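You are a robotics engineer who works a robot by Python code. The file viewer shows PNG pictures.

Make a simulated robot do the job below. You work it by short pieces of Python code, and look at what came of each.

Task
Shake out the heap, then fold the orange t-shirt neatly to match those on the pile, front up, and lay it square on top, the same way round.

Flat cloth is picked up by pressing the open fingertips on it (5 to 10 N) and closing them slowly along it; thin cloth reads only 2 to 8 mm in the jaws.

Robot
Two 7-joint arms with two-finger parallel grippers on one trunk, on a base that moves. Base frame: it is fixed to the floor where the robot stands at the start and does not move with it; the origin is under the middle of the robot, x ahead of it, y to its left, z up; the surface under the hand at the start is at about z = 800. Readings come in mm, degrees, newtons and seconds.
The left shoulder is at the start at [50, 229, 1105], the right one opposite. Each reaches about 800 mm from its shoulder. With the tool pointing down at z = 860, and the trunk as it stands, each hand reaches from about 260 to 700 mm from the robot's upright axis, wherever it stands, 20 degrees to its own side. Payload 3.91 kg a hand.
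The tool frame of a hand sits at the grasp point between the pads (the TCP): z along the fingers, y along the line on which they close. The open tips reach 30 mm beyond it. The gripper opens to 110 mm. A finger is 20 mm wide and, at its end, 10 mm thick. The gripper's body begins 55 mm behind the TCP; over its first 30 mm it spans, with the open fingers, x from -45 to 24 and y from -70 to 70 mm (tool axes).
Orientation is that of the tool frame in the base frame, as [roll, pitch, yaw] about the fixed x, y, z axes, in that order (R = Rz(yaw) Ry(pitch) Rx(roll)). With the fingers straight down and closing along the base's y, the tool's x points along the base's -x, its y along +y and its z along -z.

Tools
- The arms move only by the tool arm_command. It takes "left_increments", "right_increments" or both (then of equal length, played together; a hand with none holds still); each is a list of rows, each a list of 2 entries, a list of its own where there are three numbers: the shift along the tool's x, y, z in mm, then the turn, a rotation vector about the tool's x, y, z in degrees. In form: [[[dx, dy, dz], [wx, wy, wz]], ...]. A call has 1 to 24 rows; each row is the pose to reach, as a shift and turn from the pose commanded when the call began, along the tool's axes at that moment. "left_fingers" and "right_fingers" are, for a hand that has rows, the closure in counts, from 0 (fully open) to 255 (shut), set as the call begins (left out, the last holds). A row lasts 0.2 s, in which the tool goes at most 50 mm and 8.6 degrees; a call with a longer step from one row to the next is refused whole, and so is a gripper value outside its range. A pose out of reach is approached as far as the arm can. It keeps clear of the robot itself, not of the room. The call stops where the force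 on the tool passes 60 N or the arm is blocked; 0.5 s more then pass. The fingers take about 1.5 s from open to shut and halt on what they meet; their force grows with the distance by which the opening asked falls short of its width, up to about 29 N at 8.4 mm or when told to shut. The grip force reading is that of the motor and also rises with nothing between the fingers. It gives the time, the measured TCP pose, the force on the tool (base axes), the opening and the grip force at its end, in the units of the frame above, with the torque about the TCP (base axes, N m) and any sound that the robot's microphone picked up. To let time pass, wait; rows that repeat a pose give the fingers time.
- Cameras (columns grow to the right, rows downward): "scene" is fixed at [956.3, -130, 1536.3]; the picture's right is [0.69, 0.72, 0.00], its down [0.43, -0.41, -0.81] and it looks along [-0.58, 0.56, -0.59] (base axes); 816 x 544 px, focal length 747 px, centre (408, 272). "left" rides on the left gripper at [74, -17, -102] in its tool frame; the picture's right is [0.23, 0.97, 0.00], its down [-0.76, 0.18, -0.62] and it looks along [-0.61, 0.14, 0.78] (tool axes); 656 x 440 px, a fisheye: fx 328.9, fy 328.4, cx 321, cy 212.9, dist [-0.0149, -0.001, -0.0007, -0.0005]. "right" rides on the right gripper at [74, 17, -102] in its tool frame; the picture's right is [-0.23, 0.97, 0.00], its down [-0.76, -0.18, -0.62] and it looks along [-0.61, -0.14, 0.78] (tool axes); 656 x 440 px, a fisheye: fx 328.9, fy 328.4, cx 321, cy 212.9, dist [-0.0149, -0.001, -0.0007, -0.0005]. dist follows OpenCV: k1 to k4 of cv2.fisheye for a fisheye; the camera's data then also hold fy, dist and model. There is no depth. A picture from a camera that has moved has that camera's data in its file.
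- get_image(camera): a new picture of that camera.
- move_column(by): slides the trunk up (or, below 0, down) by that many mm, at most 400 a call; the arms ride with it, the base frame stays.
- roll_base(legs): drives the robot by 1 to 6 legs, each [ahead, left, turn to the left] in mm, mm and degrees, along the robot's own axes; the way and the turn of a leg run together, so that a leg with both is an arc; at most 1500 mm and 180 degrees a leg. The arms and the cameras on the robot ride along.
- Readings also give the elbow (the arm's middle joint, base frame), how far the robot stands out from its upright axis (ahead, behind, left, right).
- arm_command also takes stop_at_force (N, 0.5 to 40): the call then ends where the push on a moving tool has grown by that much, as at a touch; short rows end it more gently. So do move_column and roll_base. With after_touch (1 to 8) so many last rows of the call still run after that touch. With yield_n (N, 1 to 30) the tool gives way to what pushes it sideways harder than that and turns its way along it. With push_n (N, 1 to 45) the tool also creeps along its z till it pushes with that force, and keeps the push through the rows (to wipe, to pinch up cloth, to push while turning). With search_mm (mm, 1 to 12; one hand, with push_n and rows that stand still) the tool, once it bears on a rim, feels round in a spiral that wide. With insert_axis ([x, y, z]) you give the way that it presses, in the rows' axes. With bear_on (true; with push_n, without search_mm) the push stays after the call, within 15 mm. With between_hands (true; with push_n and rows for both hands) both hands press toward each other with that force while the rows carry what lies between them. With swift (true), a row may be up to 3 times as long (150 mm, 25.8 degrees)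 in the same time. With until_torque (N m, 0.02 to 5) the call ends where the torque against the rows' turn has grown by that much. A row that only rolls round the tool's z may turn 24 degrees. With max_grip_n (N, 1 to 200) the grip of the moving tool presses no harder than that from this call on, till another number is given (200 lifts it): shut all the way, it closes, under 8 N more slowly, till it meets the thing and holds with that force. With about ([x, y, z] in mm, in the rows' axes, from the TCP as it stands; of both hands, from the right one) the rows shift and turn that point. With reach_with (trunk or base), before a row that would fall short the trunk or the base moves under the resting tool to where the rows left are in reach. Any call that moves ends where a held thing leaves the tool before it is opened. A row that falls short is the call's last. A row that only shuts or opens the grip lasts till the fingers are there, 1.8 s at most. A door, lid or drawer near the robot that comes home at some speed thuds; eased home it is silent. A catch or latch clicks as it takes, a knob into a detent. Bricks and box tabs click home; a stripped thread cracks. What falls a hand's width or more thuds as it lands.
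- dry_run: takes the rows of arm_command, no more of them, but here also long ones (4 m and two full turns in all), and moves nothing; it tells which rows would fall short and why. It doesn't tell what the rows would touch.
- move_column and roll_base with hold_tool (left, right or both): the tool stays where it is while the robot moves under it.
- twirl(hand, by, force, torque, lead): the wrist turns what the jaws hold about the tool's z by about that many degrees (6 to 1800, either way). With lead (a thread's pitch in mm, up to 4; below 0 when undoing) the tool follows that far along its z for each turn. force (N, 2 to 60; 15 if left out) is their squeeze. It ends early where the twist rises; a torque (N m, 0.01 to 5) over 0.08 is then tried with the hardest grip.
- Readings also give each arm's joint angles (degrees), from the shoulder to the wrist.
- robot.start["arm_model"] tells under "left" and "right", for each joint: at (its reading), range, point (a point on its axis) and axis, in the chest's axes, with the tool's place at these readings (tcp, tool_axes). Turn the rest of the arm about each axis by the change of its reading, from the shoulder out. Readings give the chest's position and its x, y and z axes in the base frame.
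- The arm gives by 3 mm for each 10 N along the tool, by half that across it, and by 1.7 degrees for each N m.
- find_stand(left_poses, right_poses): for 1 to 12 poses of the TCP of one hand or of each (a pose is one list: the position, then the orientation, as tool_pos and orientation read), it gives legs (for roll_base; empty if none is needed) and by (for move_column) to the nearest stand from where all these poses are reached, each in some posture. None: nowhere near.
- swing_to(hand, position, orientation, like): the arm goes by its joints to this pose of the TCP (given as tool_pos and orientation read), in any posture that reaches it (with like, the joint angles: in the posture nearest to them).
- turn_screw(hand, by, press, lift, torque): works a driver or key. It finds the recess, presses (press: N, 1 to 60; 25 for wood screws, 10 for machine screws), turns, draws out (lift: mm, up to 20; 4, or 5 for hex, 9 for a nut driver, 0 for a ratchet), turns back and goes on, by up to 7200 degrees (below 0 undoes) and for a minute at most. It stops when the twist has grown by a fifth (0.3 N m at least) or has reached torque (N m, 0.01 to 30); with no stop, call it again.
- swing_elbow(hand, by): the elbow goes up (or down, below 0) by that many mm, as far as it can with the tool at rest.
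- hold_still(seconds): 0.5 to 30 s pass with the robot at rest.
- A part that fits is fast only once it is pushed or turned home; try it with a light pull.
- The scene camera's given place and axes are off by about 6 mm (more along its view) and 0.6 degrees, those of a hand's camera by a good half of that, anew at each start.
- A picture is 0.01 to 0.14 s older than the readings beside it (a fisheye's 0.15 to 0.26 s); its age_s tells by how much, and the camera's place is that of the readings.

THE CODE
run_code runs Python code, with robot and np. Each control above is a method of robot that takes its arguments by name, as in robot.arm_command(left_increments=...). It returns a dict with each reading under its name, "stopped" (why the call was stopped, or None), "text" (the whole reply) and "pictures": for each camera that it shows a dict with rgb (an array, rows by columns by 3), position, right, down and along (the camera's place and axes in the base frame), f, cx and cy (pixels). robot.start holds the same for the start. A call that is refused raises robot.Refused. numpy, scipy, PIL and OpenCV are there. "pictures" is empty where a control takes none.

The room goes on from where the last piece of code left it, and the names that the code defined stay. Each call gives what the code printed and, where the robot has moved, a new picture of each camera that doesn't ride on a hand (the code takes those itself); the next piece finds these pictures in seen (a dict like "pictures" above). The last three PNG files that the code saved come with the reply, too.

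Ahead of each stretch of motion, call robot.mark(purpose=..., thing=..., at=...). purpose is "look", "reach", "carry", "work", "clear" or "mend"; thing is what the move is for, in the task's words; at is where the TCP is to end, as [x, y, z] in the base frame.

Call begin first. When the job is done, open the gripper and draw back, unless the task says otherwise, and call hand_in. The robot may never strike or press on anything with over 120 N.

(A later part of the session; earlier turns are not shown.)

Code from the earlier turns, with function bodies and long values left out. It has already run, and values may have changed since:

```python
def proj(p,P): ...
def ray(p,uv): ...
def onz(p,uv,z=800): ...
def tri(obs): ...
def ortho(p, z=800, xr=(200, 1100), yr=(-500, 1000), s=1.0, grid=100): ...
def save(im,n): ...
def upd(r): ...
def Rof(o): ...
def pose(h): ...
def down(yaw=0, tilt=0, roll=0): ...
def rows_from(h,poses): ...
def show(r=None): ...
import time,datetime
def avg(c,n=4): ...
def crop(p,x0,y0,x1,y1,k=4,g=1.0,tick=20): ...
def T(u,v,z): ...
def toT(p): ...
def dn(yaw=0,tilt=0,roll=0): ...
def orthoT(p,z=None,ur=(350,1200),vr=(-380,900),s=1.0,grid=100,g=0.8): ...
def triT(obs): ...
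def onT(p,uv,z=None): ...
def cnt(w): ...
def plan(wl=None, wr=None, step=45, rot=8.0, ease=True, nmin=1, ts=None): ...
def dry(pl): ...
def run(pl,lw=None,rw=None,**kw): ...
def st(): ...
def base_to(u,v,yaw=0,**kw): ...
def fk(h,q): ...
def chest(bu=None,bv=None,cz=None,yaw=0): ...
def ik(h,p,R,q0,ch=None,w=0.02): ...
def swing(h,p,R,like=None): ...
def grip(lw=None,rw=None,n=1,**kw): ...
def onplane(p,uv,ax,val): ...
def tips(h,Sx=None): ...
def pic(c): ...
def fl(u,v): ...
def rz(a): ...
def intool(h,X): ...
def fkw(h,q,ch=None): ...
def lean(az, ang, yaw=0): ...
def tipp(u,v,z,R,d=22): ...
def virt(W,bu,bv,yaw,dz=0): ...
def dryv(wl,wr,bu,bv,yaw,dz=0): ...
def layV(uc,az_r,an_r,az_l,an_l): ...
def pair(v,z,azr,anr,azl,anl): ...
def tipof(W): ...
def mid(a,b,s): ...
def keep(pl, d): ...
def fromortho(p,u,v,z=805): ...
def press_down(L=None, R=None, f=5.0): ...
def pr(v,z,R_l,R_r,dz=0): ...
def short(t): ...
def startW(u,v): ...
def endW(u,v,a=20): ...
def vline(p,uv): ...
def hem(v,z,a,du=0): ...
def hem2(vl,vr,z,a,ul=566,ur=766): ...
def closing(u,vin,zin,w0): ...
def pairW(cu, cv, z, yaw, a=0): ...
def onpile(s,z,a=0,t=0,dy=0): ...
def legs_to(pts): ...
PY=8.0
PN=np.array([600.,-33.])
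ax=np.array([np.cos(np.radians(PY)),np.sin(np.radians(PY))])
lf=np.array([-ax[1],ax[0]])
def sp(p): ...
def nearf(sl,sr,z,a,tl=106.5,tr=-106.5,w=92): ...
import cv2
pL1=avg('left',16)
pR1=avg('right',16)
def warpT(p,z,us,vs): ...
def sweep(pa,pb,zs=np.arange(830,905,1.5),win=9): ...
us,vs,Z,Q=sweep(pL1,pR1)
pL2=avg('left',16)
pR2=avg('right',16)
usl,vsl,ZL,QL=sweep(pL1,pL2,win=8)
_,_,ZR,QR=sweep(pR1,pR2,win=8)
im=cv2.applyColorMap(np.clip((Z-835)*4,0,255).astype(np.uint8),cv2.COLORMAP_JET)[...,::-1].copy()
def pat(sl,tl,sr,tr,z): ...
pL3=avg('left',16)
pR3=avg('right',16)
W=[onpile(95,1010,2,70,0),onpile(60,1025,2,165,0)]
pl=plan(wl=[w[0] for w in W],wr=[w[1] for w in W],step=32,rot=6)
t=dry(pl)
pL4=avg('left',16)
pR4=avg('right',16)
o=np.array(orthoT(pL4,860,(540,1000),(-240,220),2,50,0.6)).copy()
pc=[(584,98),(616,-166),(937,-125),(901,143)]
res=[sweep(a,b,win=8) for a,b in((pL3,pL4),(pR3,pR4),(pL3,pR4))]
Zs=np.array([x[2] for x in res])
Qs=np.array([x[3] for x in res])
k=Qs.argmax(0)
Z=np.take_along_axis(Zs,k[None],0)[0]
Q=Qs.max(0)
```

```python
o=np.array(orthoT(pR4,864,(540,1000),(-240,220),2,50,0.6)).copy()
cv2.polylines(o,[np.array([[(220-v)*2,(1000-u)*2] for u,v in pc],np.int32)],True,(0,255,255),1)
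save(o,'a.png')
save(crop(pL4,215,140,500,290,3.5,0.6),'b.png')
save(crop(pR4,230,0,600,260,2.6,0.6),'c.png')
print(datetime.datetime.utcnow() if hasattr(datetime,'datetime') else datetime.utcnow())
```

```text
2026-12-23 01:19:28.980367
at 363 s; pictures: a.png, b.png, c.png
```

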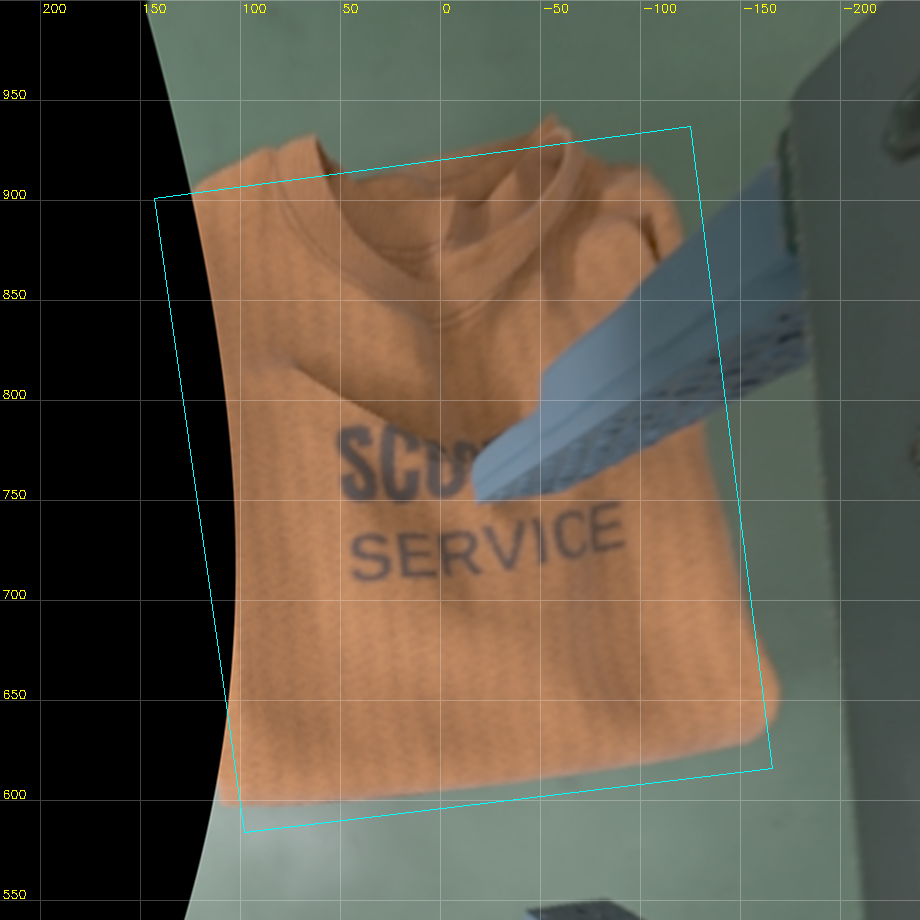

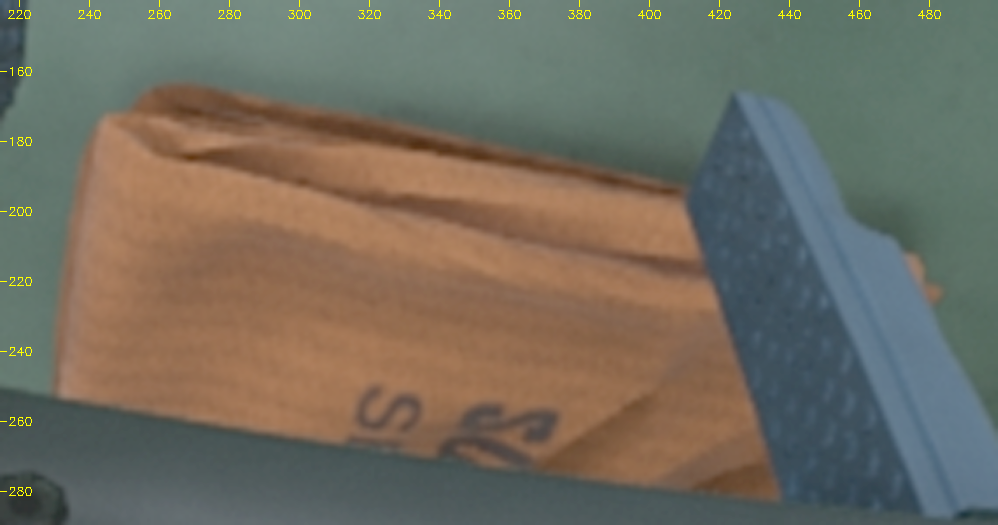

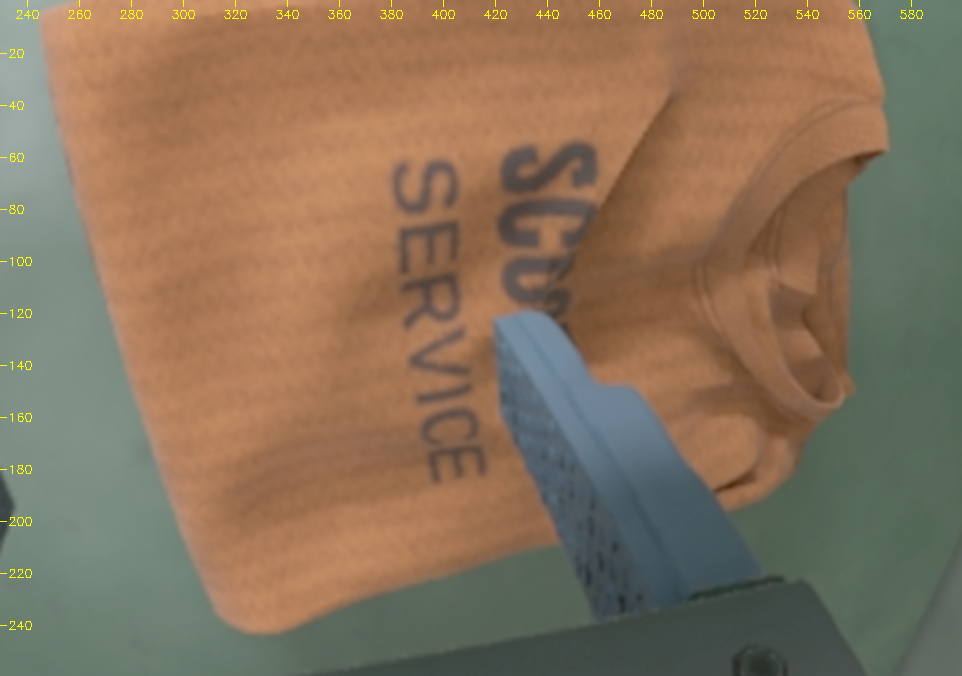

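Request:
hand_in()

```text
Handed in.
```

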